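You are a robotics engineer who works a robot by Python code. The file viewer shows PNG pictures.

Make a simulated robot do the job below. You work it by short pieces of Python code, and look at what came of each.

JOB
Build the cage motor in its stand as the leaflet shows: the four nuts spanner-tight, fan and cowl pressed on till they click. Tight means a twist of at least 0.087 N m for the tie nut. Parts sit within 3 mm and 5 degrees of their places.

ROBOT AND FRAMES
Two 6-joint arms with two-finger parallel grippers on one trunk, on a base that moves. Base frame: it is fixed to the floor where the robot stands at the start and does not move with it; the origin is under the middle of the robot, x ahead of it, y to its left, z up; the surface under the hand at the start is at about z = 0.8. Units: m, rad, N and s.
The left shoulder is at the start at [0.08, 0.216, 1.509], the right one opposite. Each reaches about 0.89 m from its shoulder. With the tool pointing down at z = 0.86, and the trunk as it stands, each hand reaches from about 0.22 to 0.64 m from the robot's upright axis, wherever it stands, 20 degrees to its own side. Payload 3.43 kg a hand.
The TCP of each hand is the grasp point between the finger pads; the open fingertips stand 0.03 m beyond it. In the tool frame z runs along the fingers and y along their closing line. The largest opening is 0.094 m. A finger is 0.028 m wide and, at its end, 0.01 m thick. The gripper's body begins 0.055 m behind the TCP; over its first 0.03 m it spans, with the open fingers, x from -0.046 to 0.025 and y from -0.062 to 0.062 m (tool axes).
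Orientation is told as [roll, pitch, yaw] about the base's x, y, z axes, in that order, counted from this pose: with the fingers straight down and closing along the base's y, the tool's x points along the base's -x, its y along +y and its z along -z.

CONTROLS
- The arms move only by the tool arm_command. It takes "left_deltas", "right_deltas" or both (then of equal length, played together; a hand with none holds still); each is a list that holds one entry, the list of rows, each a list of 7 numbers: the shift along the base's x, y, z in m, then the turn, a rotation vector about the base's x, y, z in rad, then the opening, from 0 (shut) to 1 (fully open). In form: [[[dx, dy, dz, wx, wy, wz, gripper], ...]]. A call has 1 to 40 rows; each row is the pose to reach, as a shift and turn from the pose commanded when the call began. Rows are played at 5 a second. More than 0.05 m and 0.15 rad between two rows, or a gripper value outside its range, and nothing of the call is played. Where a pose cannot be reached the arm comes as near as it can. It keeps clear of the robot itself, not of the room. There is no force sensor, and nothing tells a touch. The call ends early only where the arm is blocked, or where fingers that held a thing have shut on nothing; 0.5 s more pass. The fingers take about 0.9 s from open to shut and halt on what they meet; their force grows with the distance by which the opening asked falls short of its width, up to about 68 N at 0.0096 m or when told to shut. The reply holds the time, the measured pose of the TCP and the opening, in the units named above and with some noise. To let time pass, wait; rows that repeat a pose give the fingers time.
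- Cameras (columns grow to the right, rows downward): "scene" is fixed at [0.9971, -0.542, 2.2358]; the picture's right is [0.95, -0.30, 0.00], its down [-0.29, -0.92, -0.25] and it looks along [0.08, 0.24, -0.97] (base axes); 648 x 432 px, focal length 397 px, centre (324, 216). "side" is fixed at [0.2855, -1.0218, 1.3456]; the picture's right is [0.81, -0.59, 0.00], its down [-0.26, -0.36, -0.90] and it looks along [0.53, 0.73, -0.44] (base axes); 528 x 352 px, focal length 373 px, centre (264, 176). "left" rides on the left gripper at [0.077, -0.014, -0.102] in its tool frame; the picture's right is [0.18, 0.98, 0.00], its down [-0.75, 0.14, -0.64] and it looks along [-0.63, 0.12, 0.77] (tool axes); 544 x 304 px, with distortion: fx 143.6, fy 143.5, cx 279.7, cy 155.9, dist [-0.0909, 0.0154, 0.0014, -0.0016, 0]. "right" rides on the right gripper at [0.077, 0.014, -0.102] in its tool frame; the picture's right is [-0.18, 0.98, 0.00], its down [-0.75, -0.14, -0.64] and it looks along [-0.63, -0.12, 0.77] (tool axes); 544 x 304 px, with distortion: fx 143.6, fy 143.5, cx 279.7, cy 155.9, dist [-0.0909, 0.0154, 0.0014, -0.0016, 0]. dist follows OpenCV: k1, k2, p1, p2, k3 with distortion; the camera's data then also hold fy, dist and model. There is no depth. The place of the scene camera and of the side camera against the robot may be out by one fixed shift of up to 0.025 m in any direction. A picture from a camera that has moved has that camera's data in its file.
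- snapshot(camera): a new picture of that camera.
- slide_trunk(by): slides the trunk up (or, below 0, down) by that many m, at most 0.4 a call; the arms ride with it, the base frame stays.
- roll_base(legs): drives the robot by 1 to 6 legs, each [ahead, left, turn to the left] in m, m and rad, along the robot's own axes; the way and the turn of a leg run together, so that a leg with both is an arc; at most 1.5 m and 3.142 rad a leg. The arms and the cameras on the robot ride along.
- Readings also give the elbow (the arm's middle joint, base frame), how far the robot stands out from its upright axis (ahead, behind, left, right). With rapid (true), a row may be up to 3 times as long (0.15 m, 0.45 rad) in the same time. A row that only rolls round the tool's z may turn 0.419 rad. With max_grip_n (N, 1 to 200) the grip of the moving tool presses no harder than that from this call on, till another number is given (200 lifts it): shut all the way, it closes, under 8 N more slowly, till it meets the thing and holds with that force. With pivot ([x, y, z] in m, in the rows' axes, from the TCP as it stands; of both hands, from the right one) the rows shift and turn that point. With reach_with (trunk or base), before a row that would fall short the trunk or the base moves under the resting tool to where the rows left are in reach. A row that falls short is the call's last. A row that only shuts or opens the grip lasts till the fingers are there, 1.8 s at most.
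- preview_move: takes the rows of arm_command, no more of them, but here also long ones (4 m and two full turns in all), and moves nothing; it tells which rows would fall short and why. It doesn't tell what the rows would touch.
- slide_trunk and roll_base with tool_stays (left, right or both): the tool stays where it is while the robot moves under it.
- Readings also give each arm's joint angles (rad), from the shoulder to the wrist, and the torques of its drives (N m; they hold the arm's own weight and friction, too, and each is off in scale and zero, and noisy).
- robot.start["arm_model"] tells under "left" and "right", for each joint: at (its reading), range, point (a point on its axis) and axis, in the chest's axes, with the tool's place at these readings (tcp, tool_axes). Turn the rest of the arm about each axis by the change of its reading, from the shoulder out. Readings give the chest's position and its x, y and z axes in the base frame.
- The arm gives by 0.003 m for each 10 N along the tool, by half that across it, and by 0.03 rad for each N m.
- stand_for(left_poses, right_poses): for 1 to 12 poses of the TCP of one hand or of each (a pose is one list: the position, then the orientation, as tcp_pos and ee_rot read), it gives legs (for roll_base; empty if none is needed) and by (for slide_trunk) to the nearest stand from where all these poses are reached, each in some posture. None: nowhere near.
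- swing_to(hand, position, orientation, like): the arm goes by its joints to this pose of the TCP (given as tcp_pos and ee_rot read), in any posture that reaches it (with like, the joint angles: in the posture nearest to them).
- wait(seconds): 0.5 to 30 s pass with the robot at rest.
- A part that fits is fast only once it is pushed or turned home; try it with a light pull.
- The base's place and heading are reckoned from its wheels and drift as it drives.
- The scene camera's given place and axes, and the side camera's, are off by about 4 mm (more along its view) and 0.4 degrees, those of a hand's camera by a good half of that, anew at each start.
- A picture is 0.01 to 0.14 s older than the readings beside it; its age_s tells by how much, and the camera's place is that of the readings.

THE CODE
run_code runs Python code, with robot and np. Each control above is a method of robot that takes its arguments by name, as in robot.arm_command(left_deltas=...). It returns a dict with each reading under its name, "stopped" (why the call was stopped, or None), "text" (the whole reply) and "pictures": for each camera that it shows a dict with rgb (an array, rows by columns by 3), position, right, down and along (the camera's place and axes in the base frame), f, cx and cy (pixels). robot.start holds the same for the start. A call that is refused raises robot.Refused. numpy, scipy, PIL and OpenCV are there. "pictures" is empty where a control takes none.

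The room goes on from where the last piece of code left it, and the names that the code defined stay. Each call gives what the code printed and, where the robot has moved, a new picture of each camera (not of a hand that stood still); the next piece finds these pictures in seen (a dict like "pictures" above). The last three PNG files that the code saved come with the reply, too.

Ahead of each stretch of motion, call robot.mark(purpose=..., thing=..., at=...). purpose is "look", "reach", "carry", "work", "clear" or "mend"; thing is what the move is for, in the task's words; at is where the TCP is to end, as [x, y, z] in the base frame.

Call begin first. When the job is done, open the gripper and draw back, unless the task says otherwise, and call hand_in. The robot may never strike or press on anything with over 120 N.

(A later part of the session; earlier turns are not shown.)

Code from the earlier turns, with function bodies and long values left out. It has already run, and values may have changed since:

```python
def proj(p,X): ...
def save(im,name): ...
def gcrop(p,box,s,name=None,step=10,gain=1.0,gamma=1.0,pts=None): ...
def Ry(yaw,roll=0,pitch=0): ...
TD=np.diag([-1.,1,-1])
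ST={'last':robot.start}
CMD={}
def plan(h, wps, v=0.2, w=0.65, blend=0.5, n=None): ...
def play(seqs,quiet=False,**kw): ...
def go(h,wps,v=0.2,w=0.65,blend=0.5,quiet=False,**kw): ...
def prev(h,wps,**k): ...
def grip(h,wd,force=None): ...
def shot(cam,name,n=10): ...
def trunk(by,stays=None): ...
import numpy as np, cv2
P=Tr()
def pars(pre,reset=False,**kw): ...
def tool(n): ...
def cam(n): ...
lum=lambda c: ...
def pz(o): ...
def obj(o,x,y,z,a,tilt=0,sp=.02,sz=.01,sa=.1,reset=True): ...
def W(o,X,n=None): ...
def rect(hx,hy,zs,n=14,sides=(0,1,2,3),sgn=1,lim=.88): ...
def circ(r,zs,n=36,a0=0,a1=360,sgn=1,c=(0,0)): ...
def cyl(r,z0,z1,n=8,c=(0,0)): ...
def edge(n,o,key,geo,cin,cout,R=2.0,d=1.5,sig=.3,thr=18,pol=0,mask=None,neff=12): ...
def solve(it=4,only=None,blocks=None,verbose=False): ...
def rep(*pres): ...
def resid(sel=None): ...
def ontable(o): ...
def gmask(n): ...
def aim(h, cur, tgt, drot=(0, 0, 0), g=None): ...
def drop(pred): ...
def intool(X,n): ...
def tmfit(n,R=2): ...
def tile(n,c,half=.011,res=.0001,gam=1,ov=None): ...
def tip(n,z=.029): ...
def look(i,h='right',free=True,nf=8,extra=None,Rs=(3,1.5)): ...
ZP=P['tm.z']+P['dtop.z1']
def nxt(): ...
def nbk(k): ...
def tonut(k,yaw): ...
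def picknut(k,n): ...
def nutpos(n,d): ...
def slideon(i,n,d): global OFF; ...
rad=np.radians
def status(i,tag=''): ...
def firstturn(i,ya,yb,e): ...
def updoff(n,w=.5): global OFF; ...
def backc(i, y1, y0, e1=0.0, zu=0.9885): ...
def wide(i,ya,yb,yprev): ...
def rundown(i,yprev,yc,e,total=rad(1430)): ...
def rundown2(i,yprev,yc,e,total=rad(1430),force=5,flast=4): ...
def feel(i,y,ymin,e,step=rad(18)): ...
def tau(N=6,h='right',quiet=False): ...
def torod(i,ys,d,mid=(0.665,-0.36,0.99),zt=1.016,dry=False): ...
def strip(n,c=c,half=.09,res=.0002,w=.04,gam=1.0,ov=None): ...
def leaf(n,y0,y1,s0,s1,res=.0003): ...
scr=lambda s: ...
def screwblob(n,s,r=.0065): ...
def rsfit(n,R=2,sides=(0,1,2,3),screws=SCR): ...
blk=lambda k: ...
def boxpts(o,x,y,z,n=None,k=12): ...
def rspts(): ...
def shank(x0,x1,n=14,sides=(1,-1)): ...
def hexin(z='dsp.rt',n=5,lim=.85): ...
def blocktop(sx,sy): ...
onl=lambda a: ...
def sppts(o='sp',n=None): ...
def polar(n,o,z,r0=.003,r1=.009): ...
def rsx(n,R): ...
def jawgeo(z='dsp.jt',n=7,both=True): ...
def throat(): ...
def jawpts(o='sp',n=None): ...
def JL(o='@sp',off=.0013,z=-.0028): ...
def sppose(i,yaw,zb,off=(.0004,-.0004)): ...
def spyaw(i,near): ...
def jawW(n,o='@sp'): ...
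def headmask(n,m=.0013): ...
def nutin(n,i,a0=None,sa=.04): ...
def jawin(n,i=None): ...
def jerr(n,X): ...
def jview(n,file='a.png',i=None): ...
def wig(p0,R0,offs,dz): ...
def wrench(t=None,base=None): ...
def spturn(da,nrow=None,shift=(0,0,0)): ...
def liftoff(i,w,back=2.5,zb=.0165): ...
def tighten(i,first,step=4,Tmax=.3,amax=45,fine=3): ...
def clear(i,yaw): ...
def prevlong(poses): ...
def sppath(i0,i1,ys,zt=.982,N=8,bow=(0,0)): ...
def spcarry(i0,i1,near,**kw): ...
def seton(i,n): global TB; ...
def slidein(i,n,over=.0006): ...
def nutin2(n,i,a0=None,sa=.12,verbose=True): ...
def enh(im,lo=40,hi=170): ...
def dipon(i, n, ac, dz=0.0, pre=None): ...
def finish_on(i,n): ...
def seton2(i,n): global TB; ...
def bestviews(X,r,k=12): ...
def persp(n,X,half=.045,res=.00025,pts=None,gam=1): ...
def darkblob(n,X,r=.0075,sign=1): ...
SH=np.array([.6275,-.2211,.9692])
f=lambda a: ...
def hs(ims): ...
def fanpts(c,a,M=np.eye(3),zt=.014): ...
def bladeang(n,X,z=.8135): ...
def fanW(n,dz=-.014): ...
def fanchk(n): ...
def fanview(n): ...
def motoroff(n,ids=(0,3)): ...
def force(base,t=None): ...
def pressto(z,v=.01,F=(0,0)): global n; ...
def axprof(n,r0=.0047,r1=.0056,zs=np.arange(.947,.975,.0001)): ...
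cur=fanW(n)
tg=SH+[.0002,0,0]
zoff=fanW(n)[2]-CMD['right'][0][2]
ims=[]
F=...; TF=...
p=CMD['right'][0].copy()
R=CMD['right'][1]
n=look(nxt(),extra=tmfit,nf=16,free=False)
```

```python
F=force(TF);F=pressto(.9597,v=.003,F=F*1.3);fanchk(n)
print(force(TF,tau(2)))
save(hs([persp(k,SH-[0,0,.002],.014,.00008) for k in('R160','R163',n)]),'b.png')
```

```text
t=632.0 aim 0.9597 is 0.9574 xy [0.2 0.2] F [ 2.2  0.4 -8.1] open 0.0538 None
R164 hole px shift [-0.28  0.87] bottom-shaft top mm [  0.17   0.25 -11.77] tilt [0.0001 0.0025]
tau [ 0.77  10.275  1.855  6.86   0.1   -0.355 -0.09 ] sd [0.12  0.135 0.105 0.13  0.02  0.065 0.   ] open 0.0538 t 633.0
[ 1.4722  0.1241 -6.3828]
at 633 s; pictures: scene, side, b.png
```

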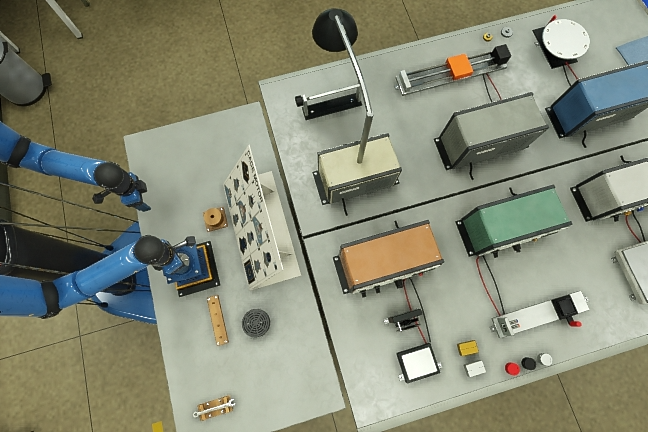

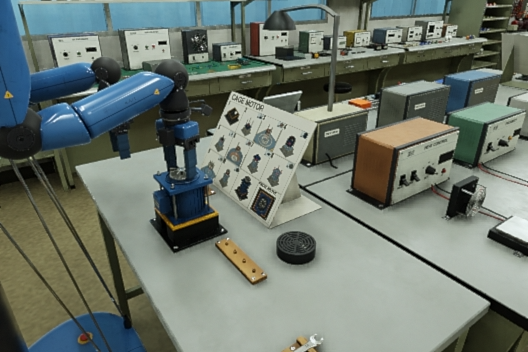

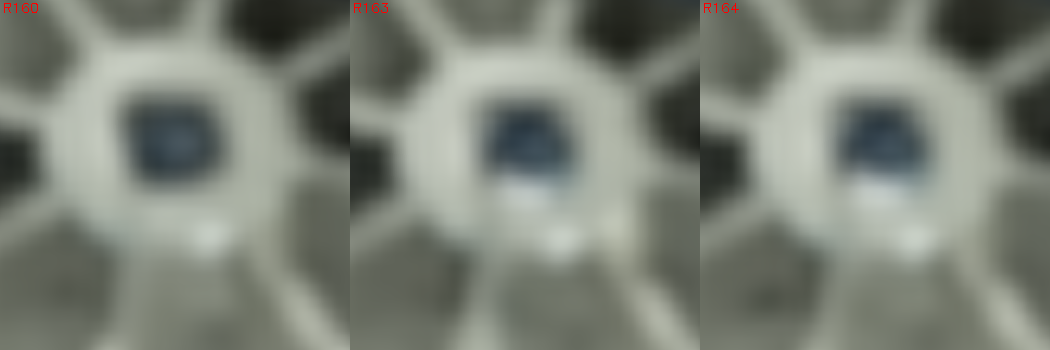

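```python
C0=np.array([.792,-.472,.814]);bv=bestviews(C0,.048,14);print(bv)
obj('cw',.792,-.472,P['T.z'],-.017,sp=.004);ontable('cw');pars('dcw',True,r=(.047,.002),h=(.027,.003))
CV=['R145','R146','R147','R141','R121','R122','R120','R119','R3','R135','R148','D10','S10']
for R in(4,2.5,1.5):
    for k in CV:
        m=gmask(k);edge(k,'cw','o',circ('dcw.r',[0,'dcw.h'],48),'dim','table',R=R,pol=1,mask=m,thr=30);edge(k,'cw','c',cyl('dcw.r',.004,.022),'dim','table',R=R,pol=1,mask=m,thr=30)
    solve(3,only=lambda a:a.split('.')[0] in('cw','dcw'),blocks=lambda k:(k[0] in CV and k[1]=='cw') or k==('con','cw'))
rep('cw','dcw');resid(lambda k:k[0] in CV and k[1]=='cw')
def cwpts(o='cw',n=None): return W(o,np.vstack(circ('dcw.r',[0,'dcw.h'],60)()[0]),n)
cc=W('cw',[0,0,.014]);ims=[persp(k,cc,.06,.0003,pts=[cwpts()],gam=.6) for k in('R145','R141','R121','R3','D14','S13')]
save(np.vstack([hs(ims[:3]),hs(ims[3:])]),'a.png')
save(hs([leaf('R135',-.36,-.04,.0,.10,.00025)]),'b.png')
```

```text
[(8814, 'R17', 57, -26), (8779, 'R18', 57, -27), (4029, 'R16', 66, -28), (2713, 'R121', 49, 115), (2352, 'R100', 43, 120), (2347, 'R101', 43, 120), (2215, 'R122', 51, 114), (2012, 'R74', 48, 137), (1945, 'R120', 49, 114), (1913, 'R76', 48, 137), (1910, 'R77', 48, 137), (1895, 'R78', 48, 137), (1878, 'R75', 48, 137), (1698, 'R119', 49, 114)]
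cw x=791.7(0.0) y=-472.4(0.1) z=799.7(0.1) a=-45.2(7.3)
dcw r=47.4(0.0) h=28.9(0.1)
R145 cw/o:31:1.6 cw/c:8:3.8
R146 cw/o:27:1.7 cw/c:8:3.0
R147 cw/o:27:1.5 cw/c:8:2.7
R141 cw/o:23:2.1 cw/c:8:1.4
R121 cw/o:48:1.1 cw/c:16:1.4
R122 cw/o:48:0.9 cw/c:16:0.8
R120 cw/o:48:0.6 cw/c:16:0.6
R119 cw/o:48:1.4 cw/c:16:2.3
R3 cw/o:48:0.9 cw/c:16:0.9
R135 cw/o:17:3.0 cw/c:8:3.7
R148 cw/o:30:1.5 cw/c:8:1.0
D10 cw/o:43:1.0 cw/c:16:1.3
S10 cw/o:48:0.7 cw/c:16:1.6
at 633 s; pictures: a.png, b.png
```

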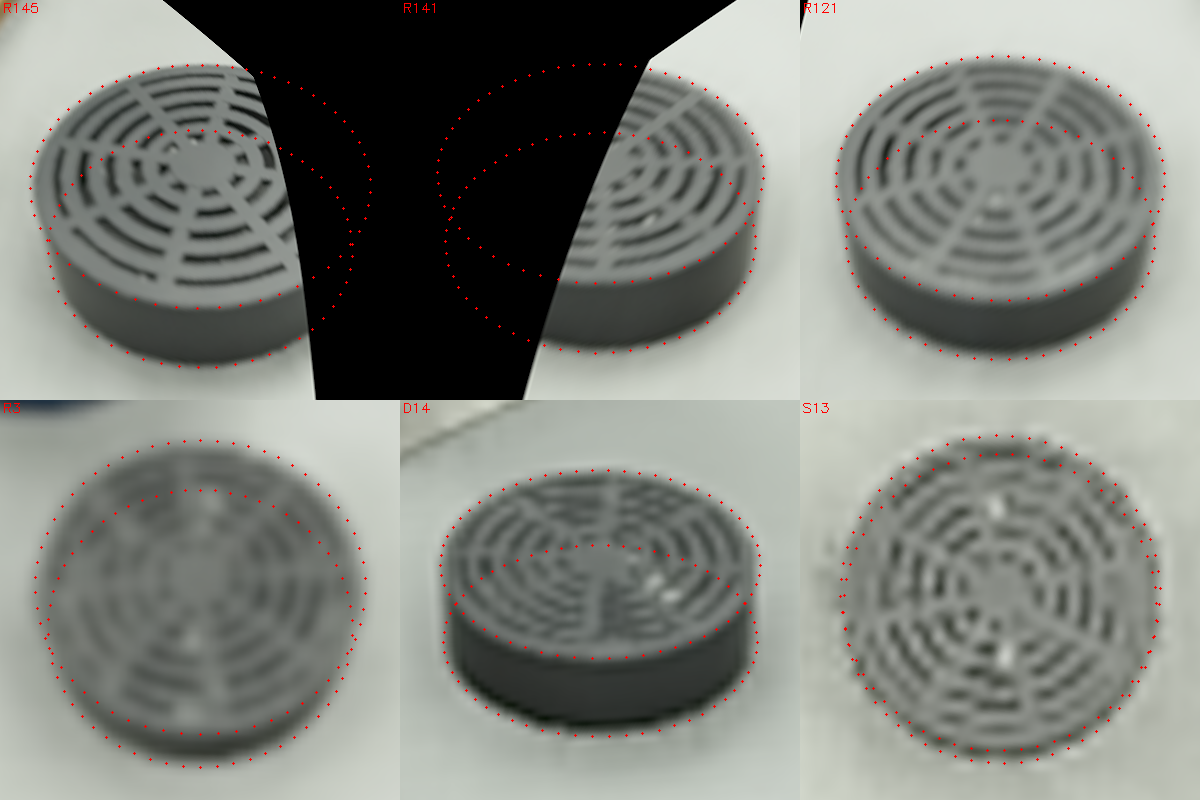

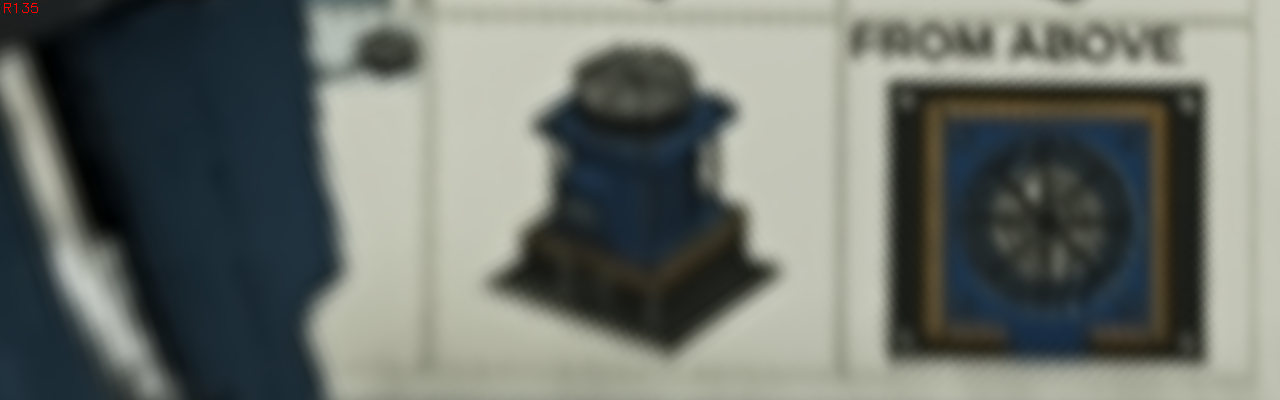

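```python
from scipy.optimize import least_squares
from scipy.ndimage import map_coordinates
def lin(im): 
    x=np.clip(im/255.,0,1);return np.where(x<.04045,x/12.92,((x+.055)/1.055)**2.4)
def silfit(n,c0,r0,z0,z1,gam=True,fixh=True,wd=2.6):
    c=cam(n);L=lum(lin(c['rgb'].astype(float))) if gam else lum(c['rgb'].astype(float));x=np.array([c0[0],c0[1],r0,z1]);a=np.radians(np.arange(0,360,4.));m=gmask(n)
    N=np.c_[np.cos(a),np.sin(a),0*a];T=np.cross([0,0,1],N)
    for it in range(4):
        d=c['position'][:2]-(x[:2]+N[:,:2]*x[2]);near=(d*N[:,:2]).sum(1)>0
        f=lambda x:np.c_[x[:2]+N[:,:2]*x[2],np.where(near,z0,x[3])]
        u=proj(c,f(x));t=proj(c,f(x)+1e-4*T)-u;nn=np.c_[-t[:,1],t[:,0]];nn/=np.linalg.norm(nn,axis=1)[:,None];nn*=np.sign((nn*(proj(c,f(x)+1e-4*N)-u)).sum(1))[:,None]
        ok=(u[:,0]>5)&(u[:,0]<L.shape[1]-6)&(u[:,1]>5)&(u[:,1]<L.shape[0]-6)
        if m is not None: ok&=m(u)&m(u+3*nn)
        s=np.arange(-wd,wd+.01,.1);xy=u[:,None]+s[None,:,None]*nn[:,None];pr=map_coordinates(L,[xy[...,1],xy[...,0]],order=3,mode='nearest')
        lo,hi=pr[:,:3].mean(1),pr[:,-3:].mean(1);ok&=hi>1.6*lo;q=(pr-lo[:,None])/(hi-lo+1e-9)[:,None];e=np.array([s[np.argmax(r>.5)] for r in q])-.05;M=u+e[:,None]*nn
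        r=least_squares(lambda y:np.r_[((proj(c,f(y))-M)*nn).sum(1)[ok],(y[3]-z1)*(1e5 if fixh else 100)],x,loss='soft_l1',f_scale=.2,x_scale=1e-3);x=r.x
    return x,ok.sum(),np.std(r.fun)
for k in('R16','R17','R18','R121','R100','R122','R74','R3','D12','S13'):
    o=[silfit(k,(.7917,-.4724),.0465,.7999,.028,gam=g_,fixh=False) for g_ in(True,False)]
    print(k,*[f'{np.round(x*1e3,2)} n={m} sd={s:.2f} |' for x,m,s in o])
def harm(n,X,z,r0,r1,ks):
    a=np.radians(np.arange(0,360,1.));r=np.arange(r0,r1,.0005);A,R_=np.meshgrid(a,r);Y=np.stack([X[0]+R_*np.cos(A),X[1]+R_*np.sin(A),0*A+z],-1)
    c=cam(n);uv=proj(c,Y).astype(np.float32);L=lum(cv2.remap(c['rgb'].astype(np.float32),uv[...,0],uv[...,1],cv2.INTER_CUBIC)).mean(0)
    return [(k,round(float(abs((L*np.exp(1j*k*a)).mean())),2),round(float(np.degrees(np.angle((L*np.exp(1j*k*a)).mean()))/k),1)) for k in ks]
for k in('R17','R121'): print(k,harm(k,W('cw',[0,0,0]),.828,.014,.04,(6,8,12,18)))
ring=lambda r,z:np.r_[SH[:2],z]+circ(r,[0],72)()[0][0]
save(hs([tile('R17',W('cw',[0,0,.028]),.055,.00025,.6),leaf('R135',-.36,-.25,-.01,.10,.00025)]),'a.png')
save(hs([persp(k,np.r_[SH[:2],.952],.055,.00019,pts=[ring(.044,.9542),ring(.044,.9492)],gam=.8) for k in('R119','L62')]),'b.png')
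```

```text
R16 [ 791.61 -472.05   47.56   28.  ] n=30 sd=0.10 | [ 790.9  -471.7    47.82   28.  ] n=29 sd=0.10 |
R17 [ 792.54 -472.34   46.69   28.  ] n=30 sd=0.11 | [ 791.98 -472.22   46.86   28.  ] n=28 sd=0.11 |
R18 [ 792.62 -472.59   46.79   28.  ] n=30 sd=0.11 | [ 792.25 -472.53   46.78   28.  ] n=29 sd=0.10 |
R121 [ 791.65 -471.57   47.2    28.  ] n=39 sd=0.11 | [ 791.96 -472.12   46.77   28.  ] n=39 sd=0.10 |
R100 [ 790.41 -472.12   47.24   28.  ] n=41 sd=0.09 | [ 790.73 -472.63   46.63   28.  ] n=41 sd=0.09 |
R122 [ 791.09 -471.78   47.11   28.  ] n=39 sd=0.07 | [ 791.39 -472.44   46.72   28.  ] n=39 sd=0.07 |
R74 [ 790.58 -471.12   47.17   28.  ] n=39 sd=0.15 | [ 791.   -471.54   46.6    28.  ] n=39 sd=0.13 |
R3 [ 791.41 -472.16   47.57   28.  ] n=35 sd=0.09 | [ 792.12 -472.18   47.29   28.  ] n=35 sd=0.08 |
D12 [ 791.26 -472.8    47.24   28.  ] n=43 sd=0.12 | [ 791.47 -472.52   46.6    28.  ] n=43 sd=0.11 |
S13 [ 790.81 -472.54   48.45   28.  ] n=39 sd=0.18 | [ 791.28 -472.3    47.92   28.  ] n=32 sd=0.32 |
R17 [(6, 0.23, 10.2), (8, 3.64, -2.5), (12, 0.18, -14.5), (18, 0.25, -4.9)]
R121 [(6, 0.93, 27.9), (8, 4.74, -2.1), (12, 0.12, -2.6), (18, 0.34, 8.9)]
at 633 s; pictures: a.png, b.png
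```

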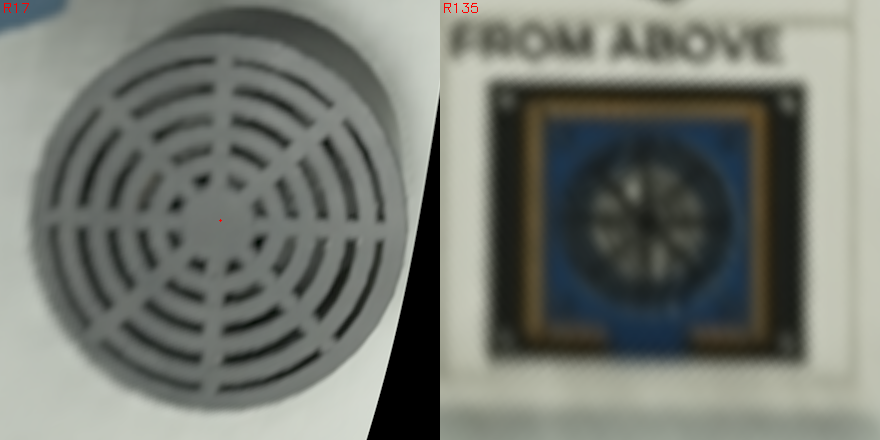

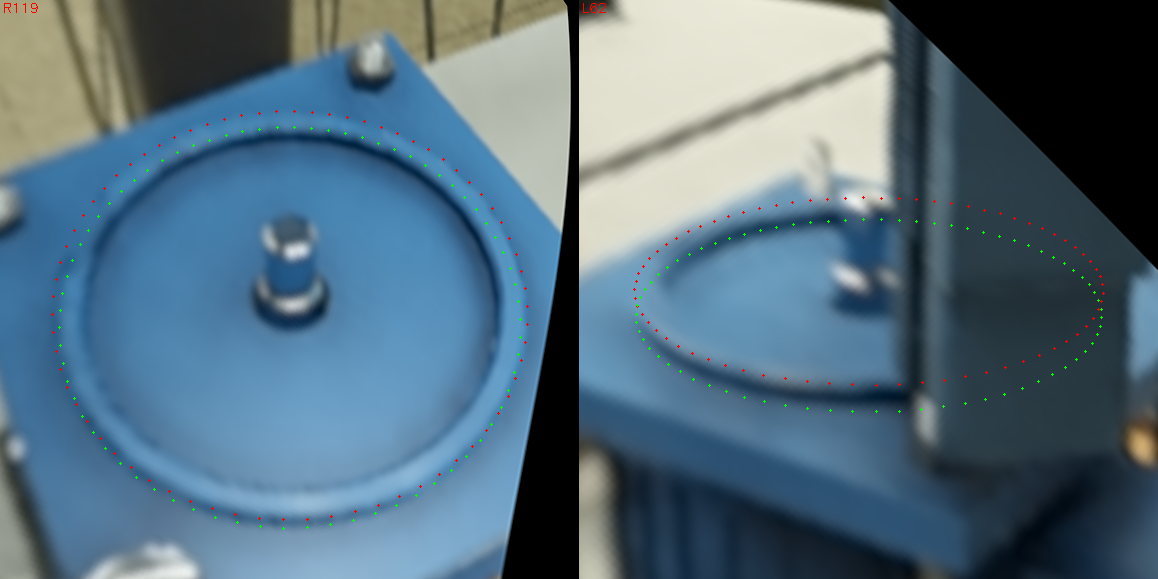

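```python
p=CMD['right'][0].copy();R=CMD['right'][1];pn=np.r_[p[:2],.9570-zoff]
robot.mark(purpose='clear',thing='fan',at=[p[0],p[1],1.018])
play({'right':[((p+pn)/2,R,0.),(pn,R,0.),(pn,R,.070/.094)]},quiet=True)
n=look(nxt(),extra=tmfit,nf=16);NFAN=n;imf=persp(n,SH-[0,0,.002],.014,.00008);print(ST['last']['right_opening'])
yc=rad(-137.3);y0=R.as_euler('xyz')[2];f=lambda a:y0+a*(yc-y0);Cc=np.array([.7917,-.4722,.8]);fw=np.array([np.cos(yc),np.sin(yc),0])
hov=Cc+fw*.030+[0,0,.068+.03]
robot.mark(purpose='reach',thing='cowl',at=list(Cc+fw*.022+[0,0,.04]))
wps=[(np.r_[p[:2],1.008],None,None),([p[0]+.008,p[1]-.014,1.022],f(.1),.078),([.705,-.37,1.0],f(.7),.094),(hov+[-.006,.01,.025],f(.98),None),(hov,yc,None)]
prev('right',wps);go('right',wps,v=.18,blend=.4)
trunk(-.03)
n=look(nxt(),nf=24);print(n,tip(n,.03))
save(hs([imf,persp(n,Cc+[0,0,.02],.07,.0004,gam=.6)]),'a.png')
save(tile(n,Cc+[0,0,.028],.07,.00016,.6),'b.png')
```

```text
0.0698
every row is in reach
t=637.2 right pos [ 0.768  -0.4931  0.8984] rot [-0.003  0.    -2.398] open 0.0934 err mm [-1.7 -0.6  0.4] erot [ 0.0022  0.002  -0.0017] stopped None
   q [0.503, 0.45, 0.0, 0.935, 0.002, -1.389, 1.897] tau [0.32, 20.28, 1.92, 5.15, 0.04, 0.12, -0.02] chest [0.251, -0.0404, 1.5085]
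t=638.2 left pos [0.5519 0.0289 0.9439] rot [-0.004 -0.002 -0.002] open 0.061 err mm [-0.1 -1.1 -1.1] erot [-0.004 -0.002 -0.002] stopped None
   q [-0.586, -0.248, 0.0, 2.035, 0.002, -1.784, 0.583] tau [0.21, 4.48, 0.64, 5.77, -0.09, 0.1, 0.25] chest [0.2512, -0.0388, 1.4795]
t=638.2 right pos [ 0.7667 -0.4917  0.8678] rot [-0.001  0.    -2.398] open 0.0934 err mm [-3.   0.8 -0.2] erot [ 0.0007  0.0007 -0.0017] stopped None
   q [0.503, 0.449, 0.0, 0.937, 0.0, -1.388, 1.899] tau [0.65, 20.72, 1.75, 4.46, 0.17, 0.06, -0.08] chest [0.2512, -0.0388, 1.4795]
[-0.81, 0.03]
R166 [ 0.7676 -0.492   0.8378]
at 638 s; pictures: scene, right, left, side, a.png, b.png
```

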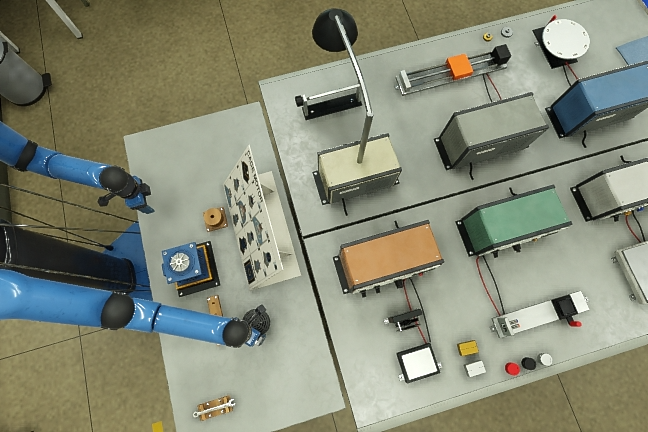

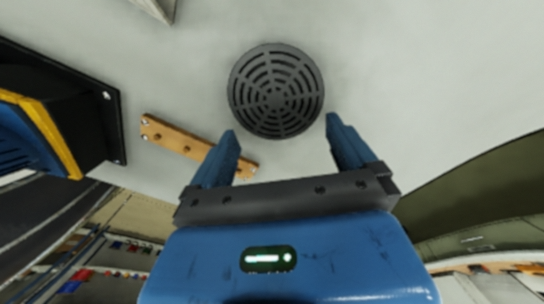

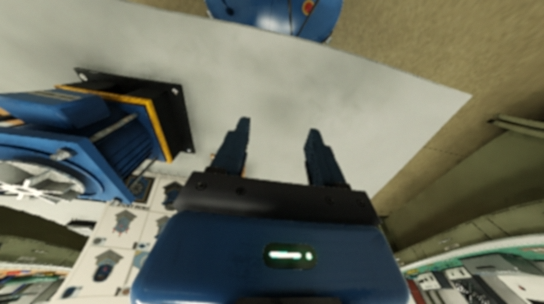

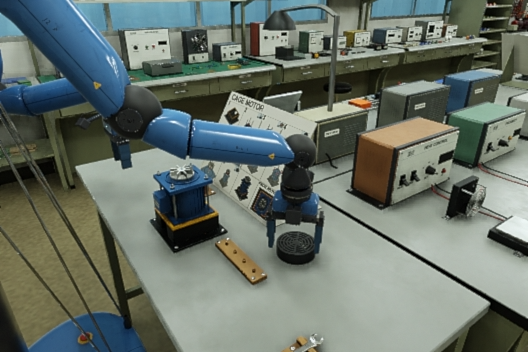

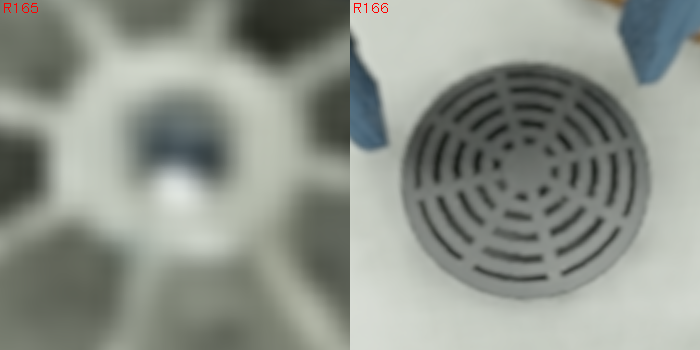

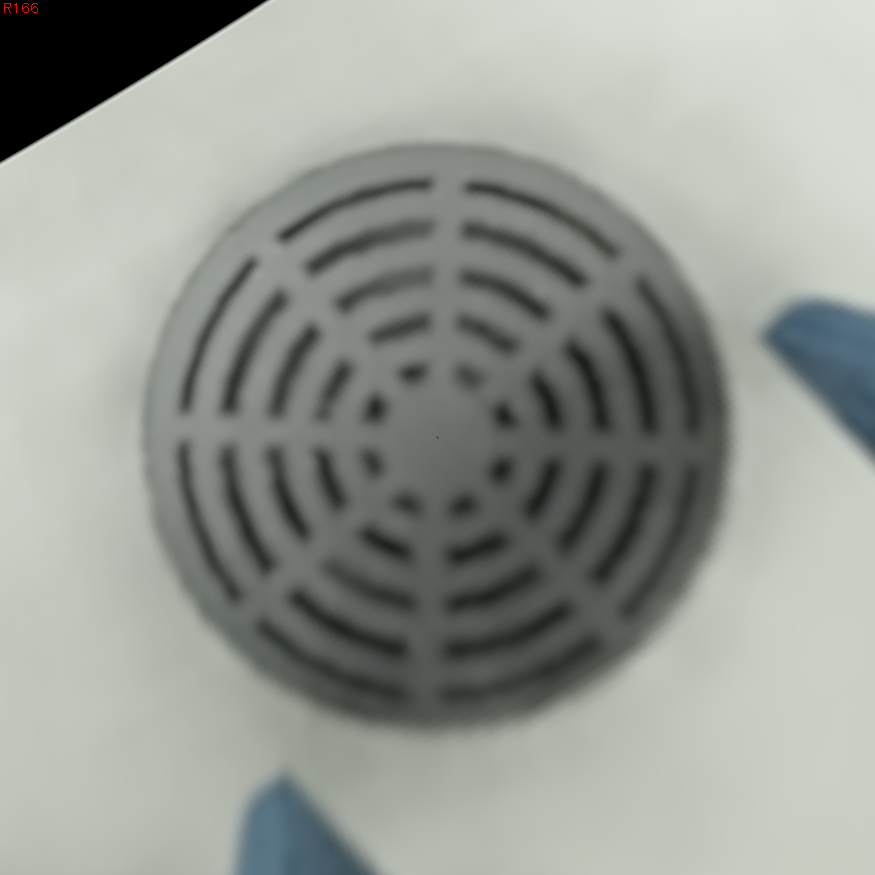

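```python
NC=n;CV=['R166','R17','R18','R16','R145','R147','R141','R121','R122','R100','R148','D10']
drop(lambda k:k[1]=='cw' and k[0]!='con')
for R in(2,1.5):
    for k in CV:
        m=gmask(k);edge(k,'cw','o',circ('dcw.r',[0,'dcw.h'],60),'dim','table',R=R,pol=1,mask=m,thr=30,neff=30 if k==NC else 12)
    solve(3,only=lambda a:a.split('.')[0] in ['cw','dcw']+['v_'+k for k in CV if k not in('R16','R17','R18')],blocks=lambda k:k[0] in CV or k==('con','cw'))
rep('cw','dcw','k_right');resid(lambda k:k[0] in CV and k[1]=='cw')
print(intool(W('cw',[0,0,P['dcw.h']]),NC),harm(NC,W('cw',[0,0,0]),.8+P['dcw.h'],.014,.04,(8,)))
t,M=tool(NC);o=.0934/2
fing=np.vstack([np.array([[x,s*o,.03] for x in np.linspace(-.014,.014,8)]+[[.014,s*o,z] for z in np.linspace(0,.03,10)]+[[.014,s*(o+y),.03] for y in np.linspace(0,.01,4)]) for s in(1,-1)])@M.T+t
gcrop(cam(NC),(205,85,355,165),8,'a.png',pts=[fing,W('cw',circ('dcw.r',['dcw.h'],90)()[0][0])],gamma=.6)
for d_ in(8,10,12,15,18): print(d_,round(46.7-np.sqrt((P['dcw.r']*1e3)**2-d_**2),2))
```

```text
cw x=791.6(0.1) y=-472.1(0.1) z=799.8(0.1) a=-77.4(7.0)
dcw r=47.6(0.1) h=28.6(0.2)
k_right cx=-704.2(88.9) cy=-602.2(140.1) b=1080.0(41.6)
R166 cw/o:60:0.5
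R17 cw/o:49:0.9
R18 cw/o:53:0.5
R16 cw/o:60:0.5
R145 cw/o:38:0.7
R147 cw/o:33:0.7
R141 cw/o:29:0.8
R121 cw/o:60:0.4
R122 cw/o:60:0.6
R100 cw/o:59:1.1
R148 cw/o:37:0.8
D10 cw/o:54:0.8
[-0.0312  0.0017 -0.0394] [(8, 3.74, -2.3)]
8 -0.25
10 0.14
12 0.61
15 1.5
18 2.61
at 638 s; pictures: a.png
```

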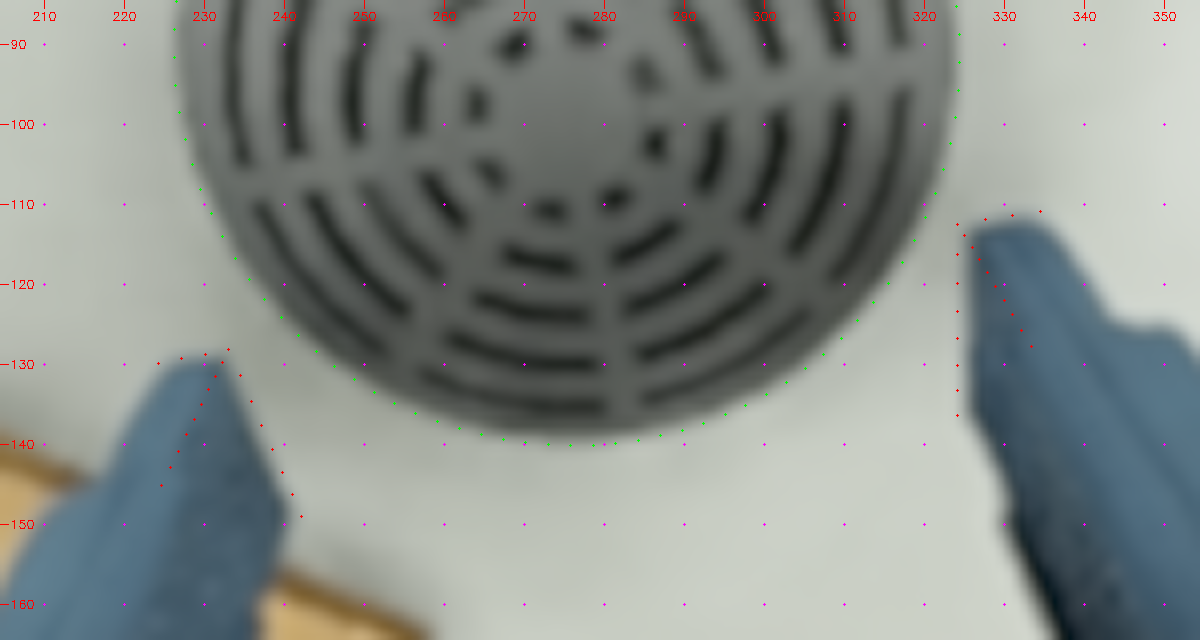

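```python
def cwx(n,R): edge(n,'cw','o',circ('dcw.r',[0,'dcw.h'],60),'dim','table',R=R,pol=1,mask=gmask(n),thr=30,neff=30)
def toolpt(n,l):
    t,M=tool(n);return t+(M@TD)@np.array(l)
CT=W('cw',[0,0,P['dcw.h']])
go('right',[aim('right',toolpt(n,[-.030,.0002,-.0325]),CT)],v=.02,blend=.2,quiet=True)
n=look(nxt(),nf=12,extra=cwx);dd=intool(CT,n);print(dd);T0=np.array(ST['last']['right_joint torques'])
if abs(dd[1]-.0002)<.0012 and dd[0]<-.0283:
    go('right',[aim('right',toolpt(n,[-.0295,.0002,-.027]),CT),aim('right',toolpt(n,[-.0250,.0002,-.011]),CT)],v=.025,blend=.3)
    n=look(nxt(),nf=12,extra=cwx);dd=intool(CT,n);print(dd,force(T0))
gcrop(cam(n),(205,35,355,165),7,'a.png',pts=[W('cw',circ('dcw.r',['dcw.h'],90)()[0][0])],gamma=.6)
```

```text
[-0.0302 -0.0003 -0.0328]
t=640.6 right pos [ 0.7735 -0.4898  0.8399] rot [-0.001  0.    -2.398] open 0.0934 err mm [-1.5 -0.9  0.6] erot [ 0.0007  0.0007 -0.0017] stopped None
   q [0.49, 0.513, 0.0, 0.735, 0.0, -1.25, 1.911] tau [0.67, 21.37, 1.71, 4.2, 0.14, 0.03, -0.02] chest [0.2516, -0.039, 1.4794]
[-0.0242  0.0002 -0.0111] [-0.2258 -0.1221  0.8059]
at 641 s; pictures: scene, right, side, a.png
```

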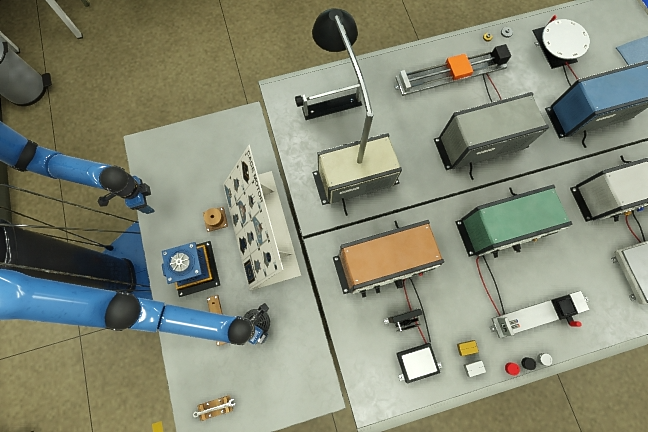

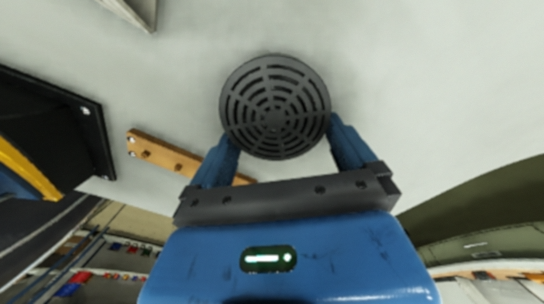

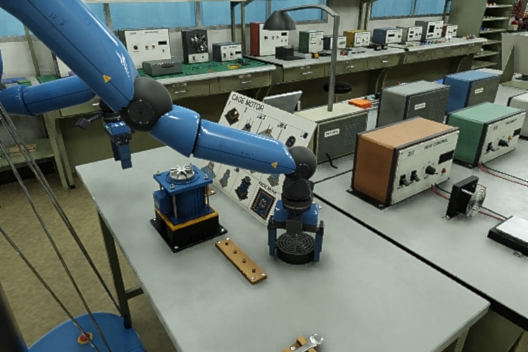

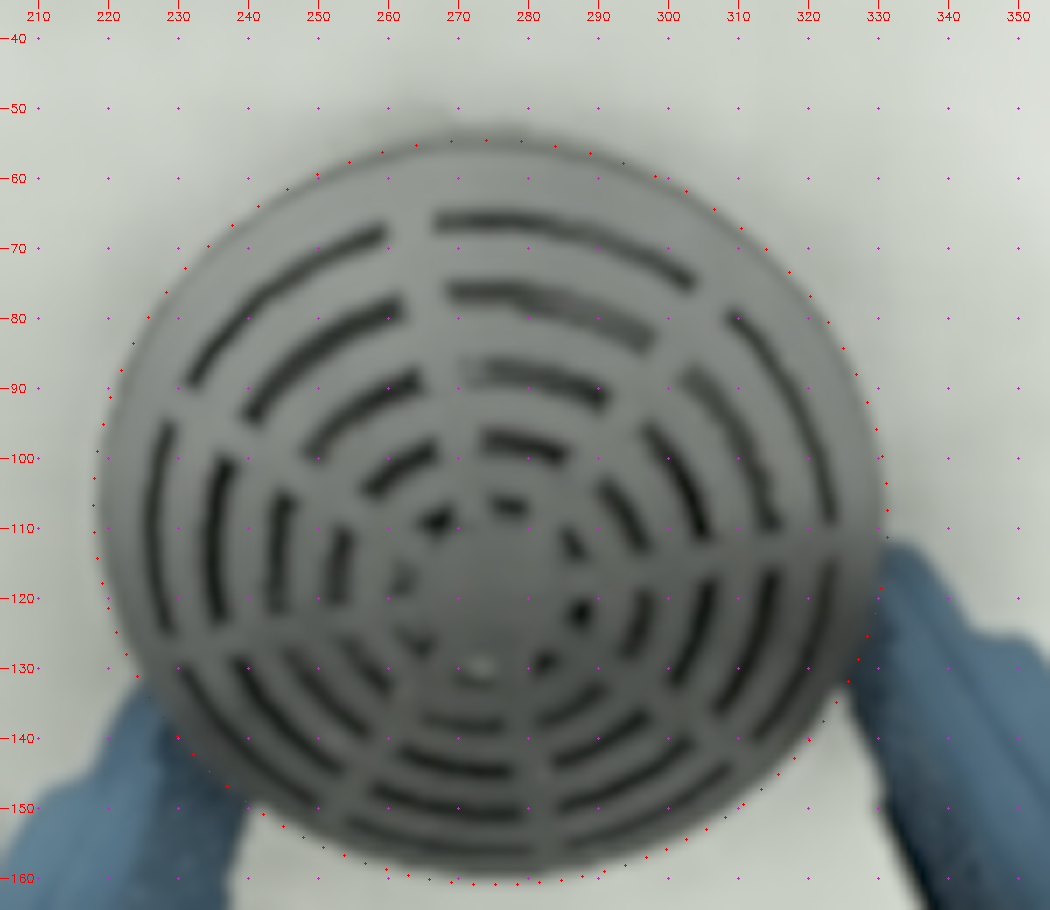

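```python
obj('@cw',dd[0],dd[1],dd[2]-P['dcw.h'],0,tilt=.01,sp=.002,sz=.001,sa=.0001)
def cwin(n,cout='any',tilt=True,show=True):
    for R in(2.5,1.5):
        edge(n,'@cw','o',circ('dcw.r',['dcw.h'],72),'dark',cout,R=R,pol=1,mask=gmask(n),thr=25,neff=30)
        solve(2,only=lambda a:a.startswith('@cw.') and a!='@cw.a' and (tilt or a[-2:] not in('rx','ry')),blocks=lambda k:k[0]==n and k[1]=='@cw')
    if show: rep('@cw');resid(lambda k:k[1]=='@cw');t,M=pz('@cw');print('   top centre in hand',np.round((t+M[:,2]*P['dcw.h'])*1e3,2))
    drop(lambda k:k[1]=='@cw')
cwin(n)
grip('right',0,25)
n=look(nxt(),nf=16);cwin(n);NCG=n
gcrop(cam(n),(205,35,355,165),7,'a.png',pts=[W('@cw',circ('dcw.r',['dcw.h'],90)()[0][0],n)],gamma=.6)
```

```text
@cw x=-24.3(0.1) y=0.3(0.1) z=-39.9(0.2) a=0.0(0.0) rx=1.4(5.9) ry=-10.3(5.6)
R168 @cw/o:49:0.5
   top centre in hand [-24.58   0.28 -11.29]
t=641.7 right pos [ 0.7733 -0.4898  0.8401] rot [-0.003 -0.002 -2.398] open 0.0911 err mm [-1.7 -0.9  0.8] erot [ 0.0009  0.0035 -0.0017] stopped None
   q [0.49, 0.513, 0.0, 0.737, 0.0, -1.251, 1.911] tau [0.71, 20.68, 1.9, 4.67, 0.1, -0.08, -0.02] chest [0.2516, -0.039, 1.4794]
@cw x=-24.2(0.1) y=0.1(0.1) z=-39.5(0.2) a=0.0(0.0) rx=0.9(6.1) ry=-8.5(5.3)
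R169 @cw/o:50:0.6
   top centre in hand [-24.41   0.06 -10.83]
at 642 s; pictures: scene, side, a.png
```

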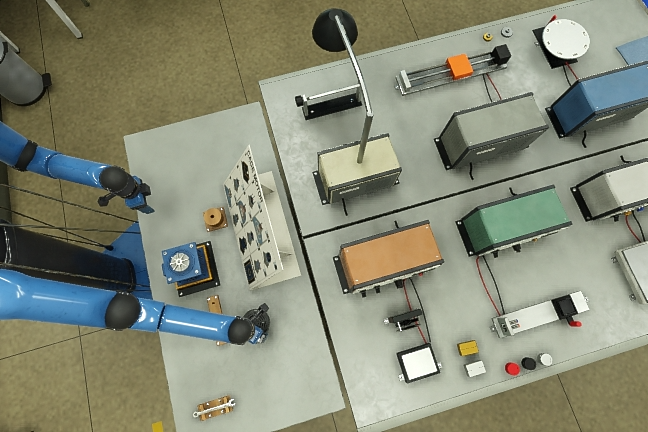

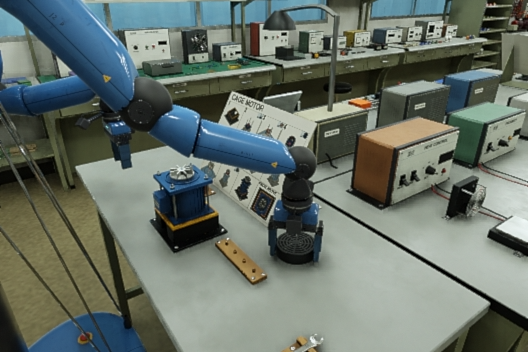

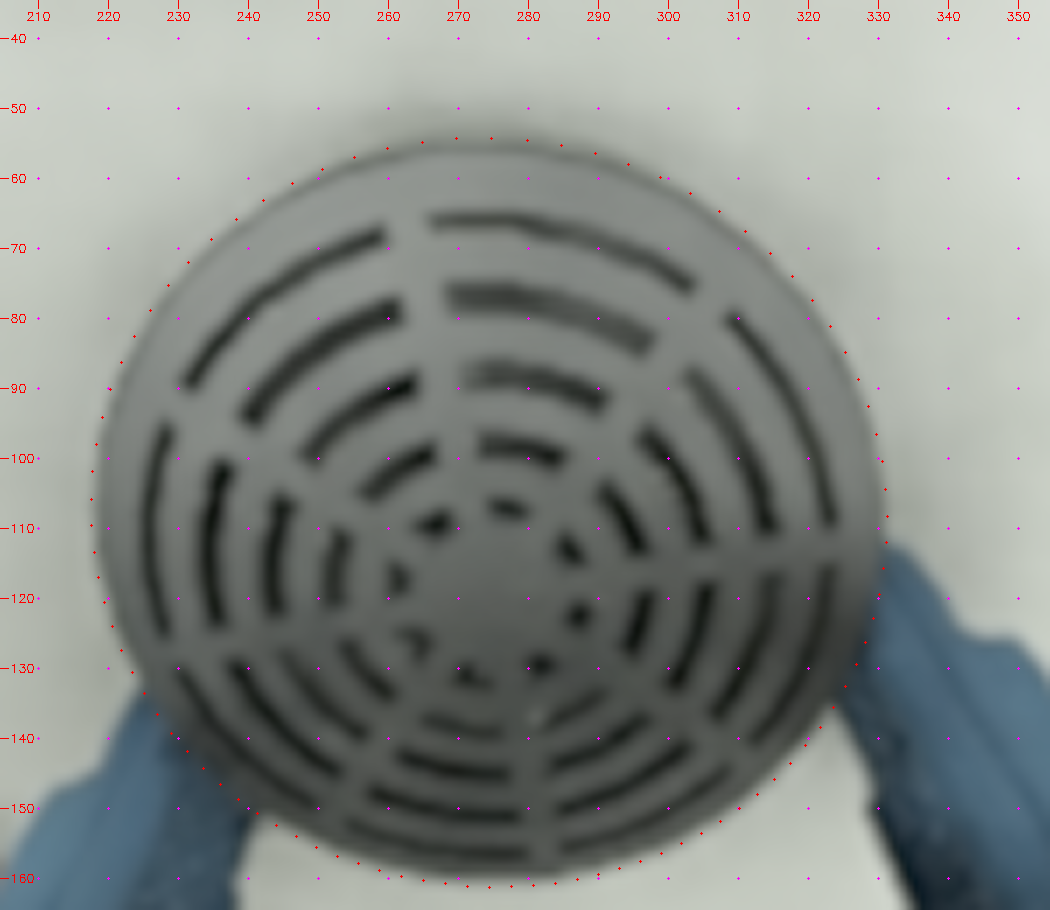

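```python
yp=rad(-136.0);MC=np.array([.6275,-.2211,ZP]);cl=np.array([-.0243,.0001,-.0396]);pp=MC-Ry(yp).apply(cl);print(pp)
robot.mark(purpose='carry',thing='cowl',at=list(pp))
trunk(.03)
n=look(nxt(),nf=16);cwin(n)
wps=[([.745,-.44,.965],None,None),([.675,-.35,1.024],yp,None),(pp+[.003,-.006,.037],None,None),(pp+[.0008,0,.0255],None,None)]
prev('right',wps)
gcrop(cam(n),(205,35,355,165),5,'a.png',pts=[W('@cw',circ('dcw.r',['dcw.h'],90)()[0][0],n)],gamma=.6)
```

```text
[ 0.61   -0.2379  0.9888]
t=642.7 left pos [0.5525 0.0292 0.9741] rot [-0.004 -0.002 -0.002] open 0.061 err mm [ 0.5 -0.8 -0.9] erot [-0.004 -0.002 -0.002] stopped None
   q [-0.588, -0.248, 0.0, 2.033, 0.002, -1.782, 0.583] tau [0.36, 4.32, 0.5, 6.06, -0.06, -0.03, 0.24] chest [0.2508, -0.0398, 1.5083]
t=642.7 right pos [ 0.7728 -0.4885  0.8712] rot [-0.003 -0.002 -2.398] open 0.0911 err mm [-2.2  0.4  1.9] erot [ 0.0009  0.0035 -0.0017] stopped None
   q [0.49, 0.513, 0.0, 0.737, 0.0, -1.253, 1.911] tau [0.75, 20.81, 2.16, 4.73, 0.17, -0.07, -0.09] chest [0.2508, -0.0398, 1.5083]
[-0.84, 0.0]
@cw x=-24.1(0.1) y=0.1(0.1) z=-39.6(0.2) a=0.0(0.0) rx=2.5(6.0) ry=-10.6(5.5)
R170 @cw/o:44:0.6
   top centre in hand [-24.45   0.02 -10.93]
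every row is in reach
at 643 s; pictures: scene, right, left, side, a.png
```

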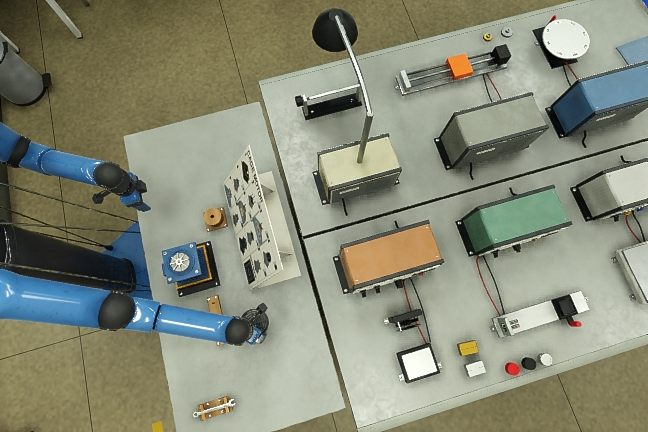

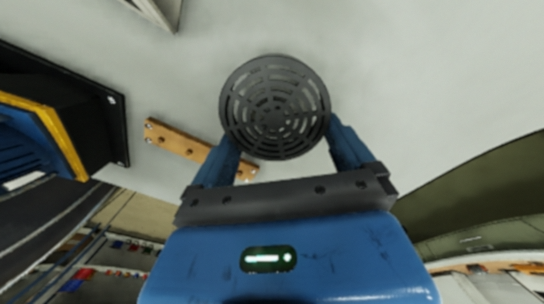

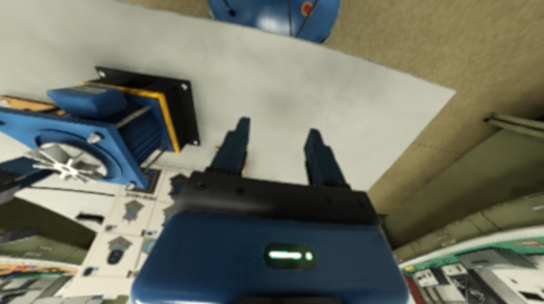

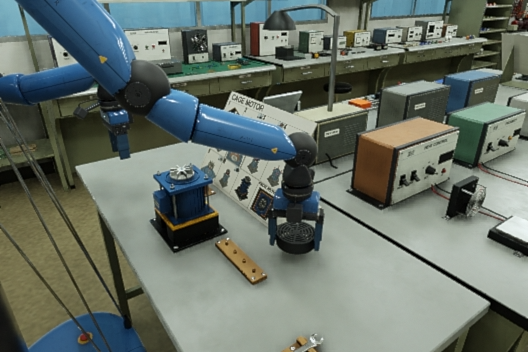

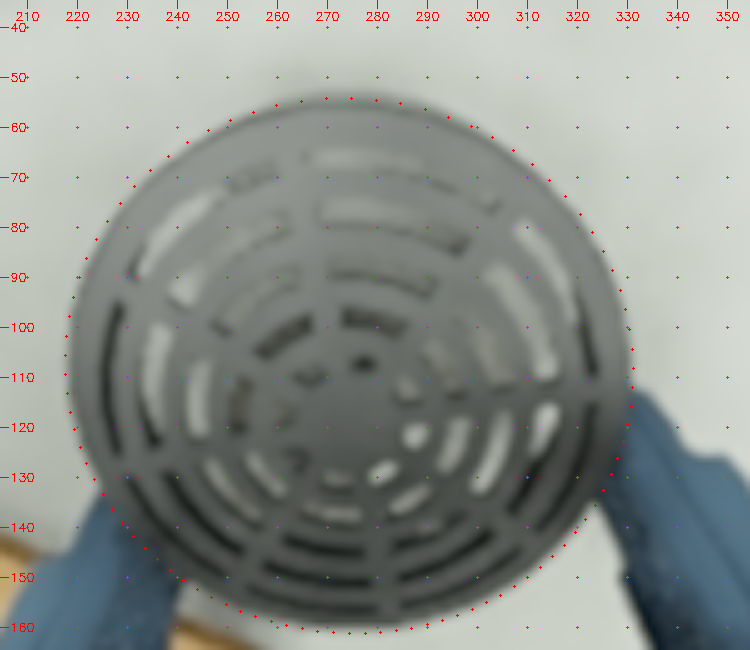

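```python
wps=[([.745,-.44,.965],None,None),([.675,-.35,1.026],yp,None),(pp+[.002,-.004,.038],None,None)]
seq=plan('right',wps,v=.16,blend=.4)
pe=pp+[.0012,0,.0088];pa=seq[-1][0]
seq=seq[:-1]+[(pa+(pe-pa)*np.array([min(1,s*2),min(1,s*2),s]),Ry(yp),0.) for s in(.04,.2,.45,.72,.92,1)]
play({'right':seq})
def notcowl(n):
    c=cam(n);im=np.zeros((304,544),np.uint8);cv2.fillConvexPoly(im,cv2.convexHull(np.round(proj(c,cwpts('@cw',n))).astype(np.int32)),1);im=cv2.dilate(im,np.ones((7,7)));m=gmask(n)
    return lambda u:m(u)&(im[np.clip(u[:,1].round().astype(int),0,303),np.clip(u[:,0].round().astype(int),0,543)]==0)
def tmc(n,R=2): edge(n,'tm','pl',rect('dl.h','dl.h',['dtop.z0','dtop.z1'],n=30,lim=.95),'anyblue','table',R=R,mask=notcowl(n))
def cwW(n): return toolpt(n,cl)
n=look(nxt(),extra=tmc,nf=20);cwin(n,'table');print('cowl - seat mm',np.round((cwW(n)-MC)*1e3,2),'tilt',tool(n)[1][:2,2]);motoroff(n,(0,1,3));resid(lambda k:k[0]==n)
nl=look(nxt(),h='left',extra=tmfit,nf=16)
def cwviews(n,nl):
    pts=[cwW(n)+np.vstack(circ('dcw.r',[0,'dcw.h'],72)()[0]),ring(.0435,.9538)]
    shot('side','Dq',16);return hs([persp(k,MC+[0,0,.015],.065,.00026,pts=pts,gam=.6) for k in(nl,'Dq')])
save(cwviews(n,nl),'a.png')
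```

```text
t=646.8 right pos [ 0.6085 -0.2388  0.9979] rot [-0.002 -0.002 -2.374] open 0.091 err mm [-2.7 -0.9  0.3] erot [ 0.      0.0028 -0.0004] stopped None
   q [-0.059, -0.202, 0.0, 2.07, 0.002, -1.868, 2.436] tau [1.39, 7.47, 1.9, 5.06, 0.21, 0.1, -0.13] chest [0.2504, -0.0397, 1.5083]
@cw x=-24.1(0.7) y=0.1(0.3) z=-39.5(0.6) a=0.0(0.0) rx=0.7(9.9) ry=0.3(9.9)
R171 @cw/o:11:0.2
   top centre in hand [-24.12   0.05 -10.87]
cowl - seat mm [-0.89 -0.45  9.4 ] tilt [-0.0016  0.0018]
  nut 0 [ 0.35 -1.32] flat 34.2 was 32.4 36
  nut 1 [-0.14 -0.77] flat 24.5 was 22.2 5
  nut 3 [-0.17 -1.97] flat 26.9 was 26.1 32
R171 pose:12:0.7 st/base:13:0.3 bd/o:35:1.5 tab/o:6:0.3 tm/pl:35:0.8
at 647 s; pictures: scene, right, side, a.png
```

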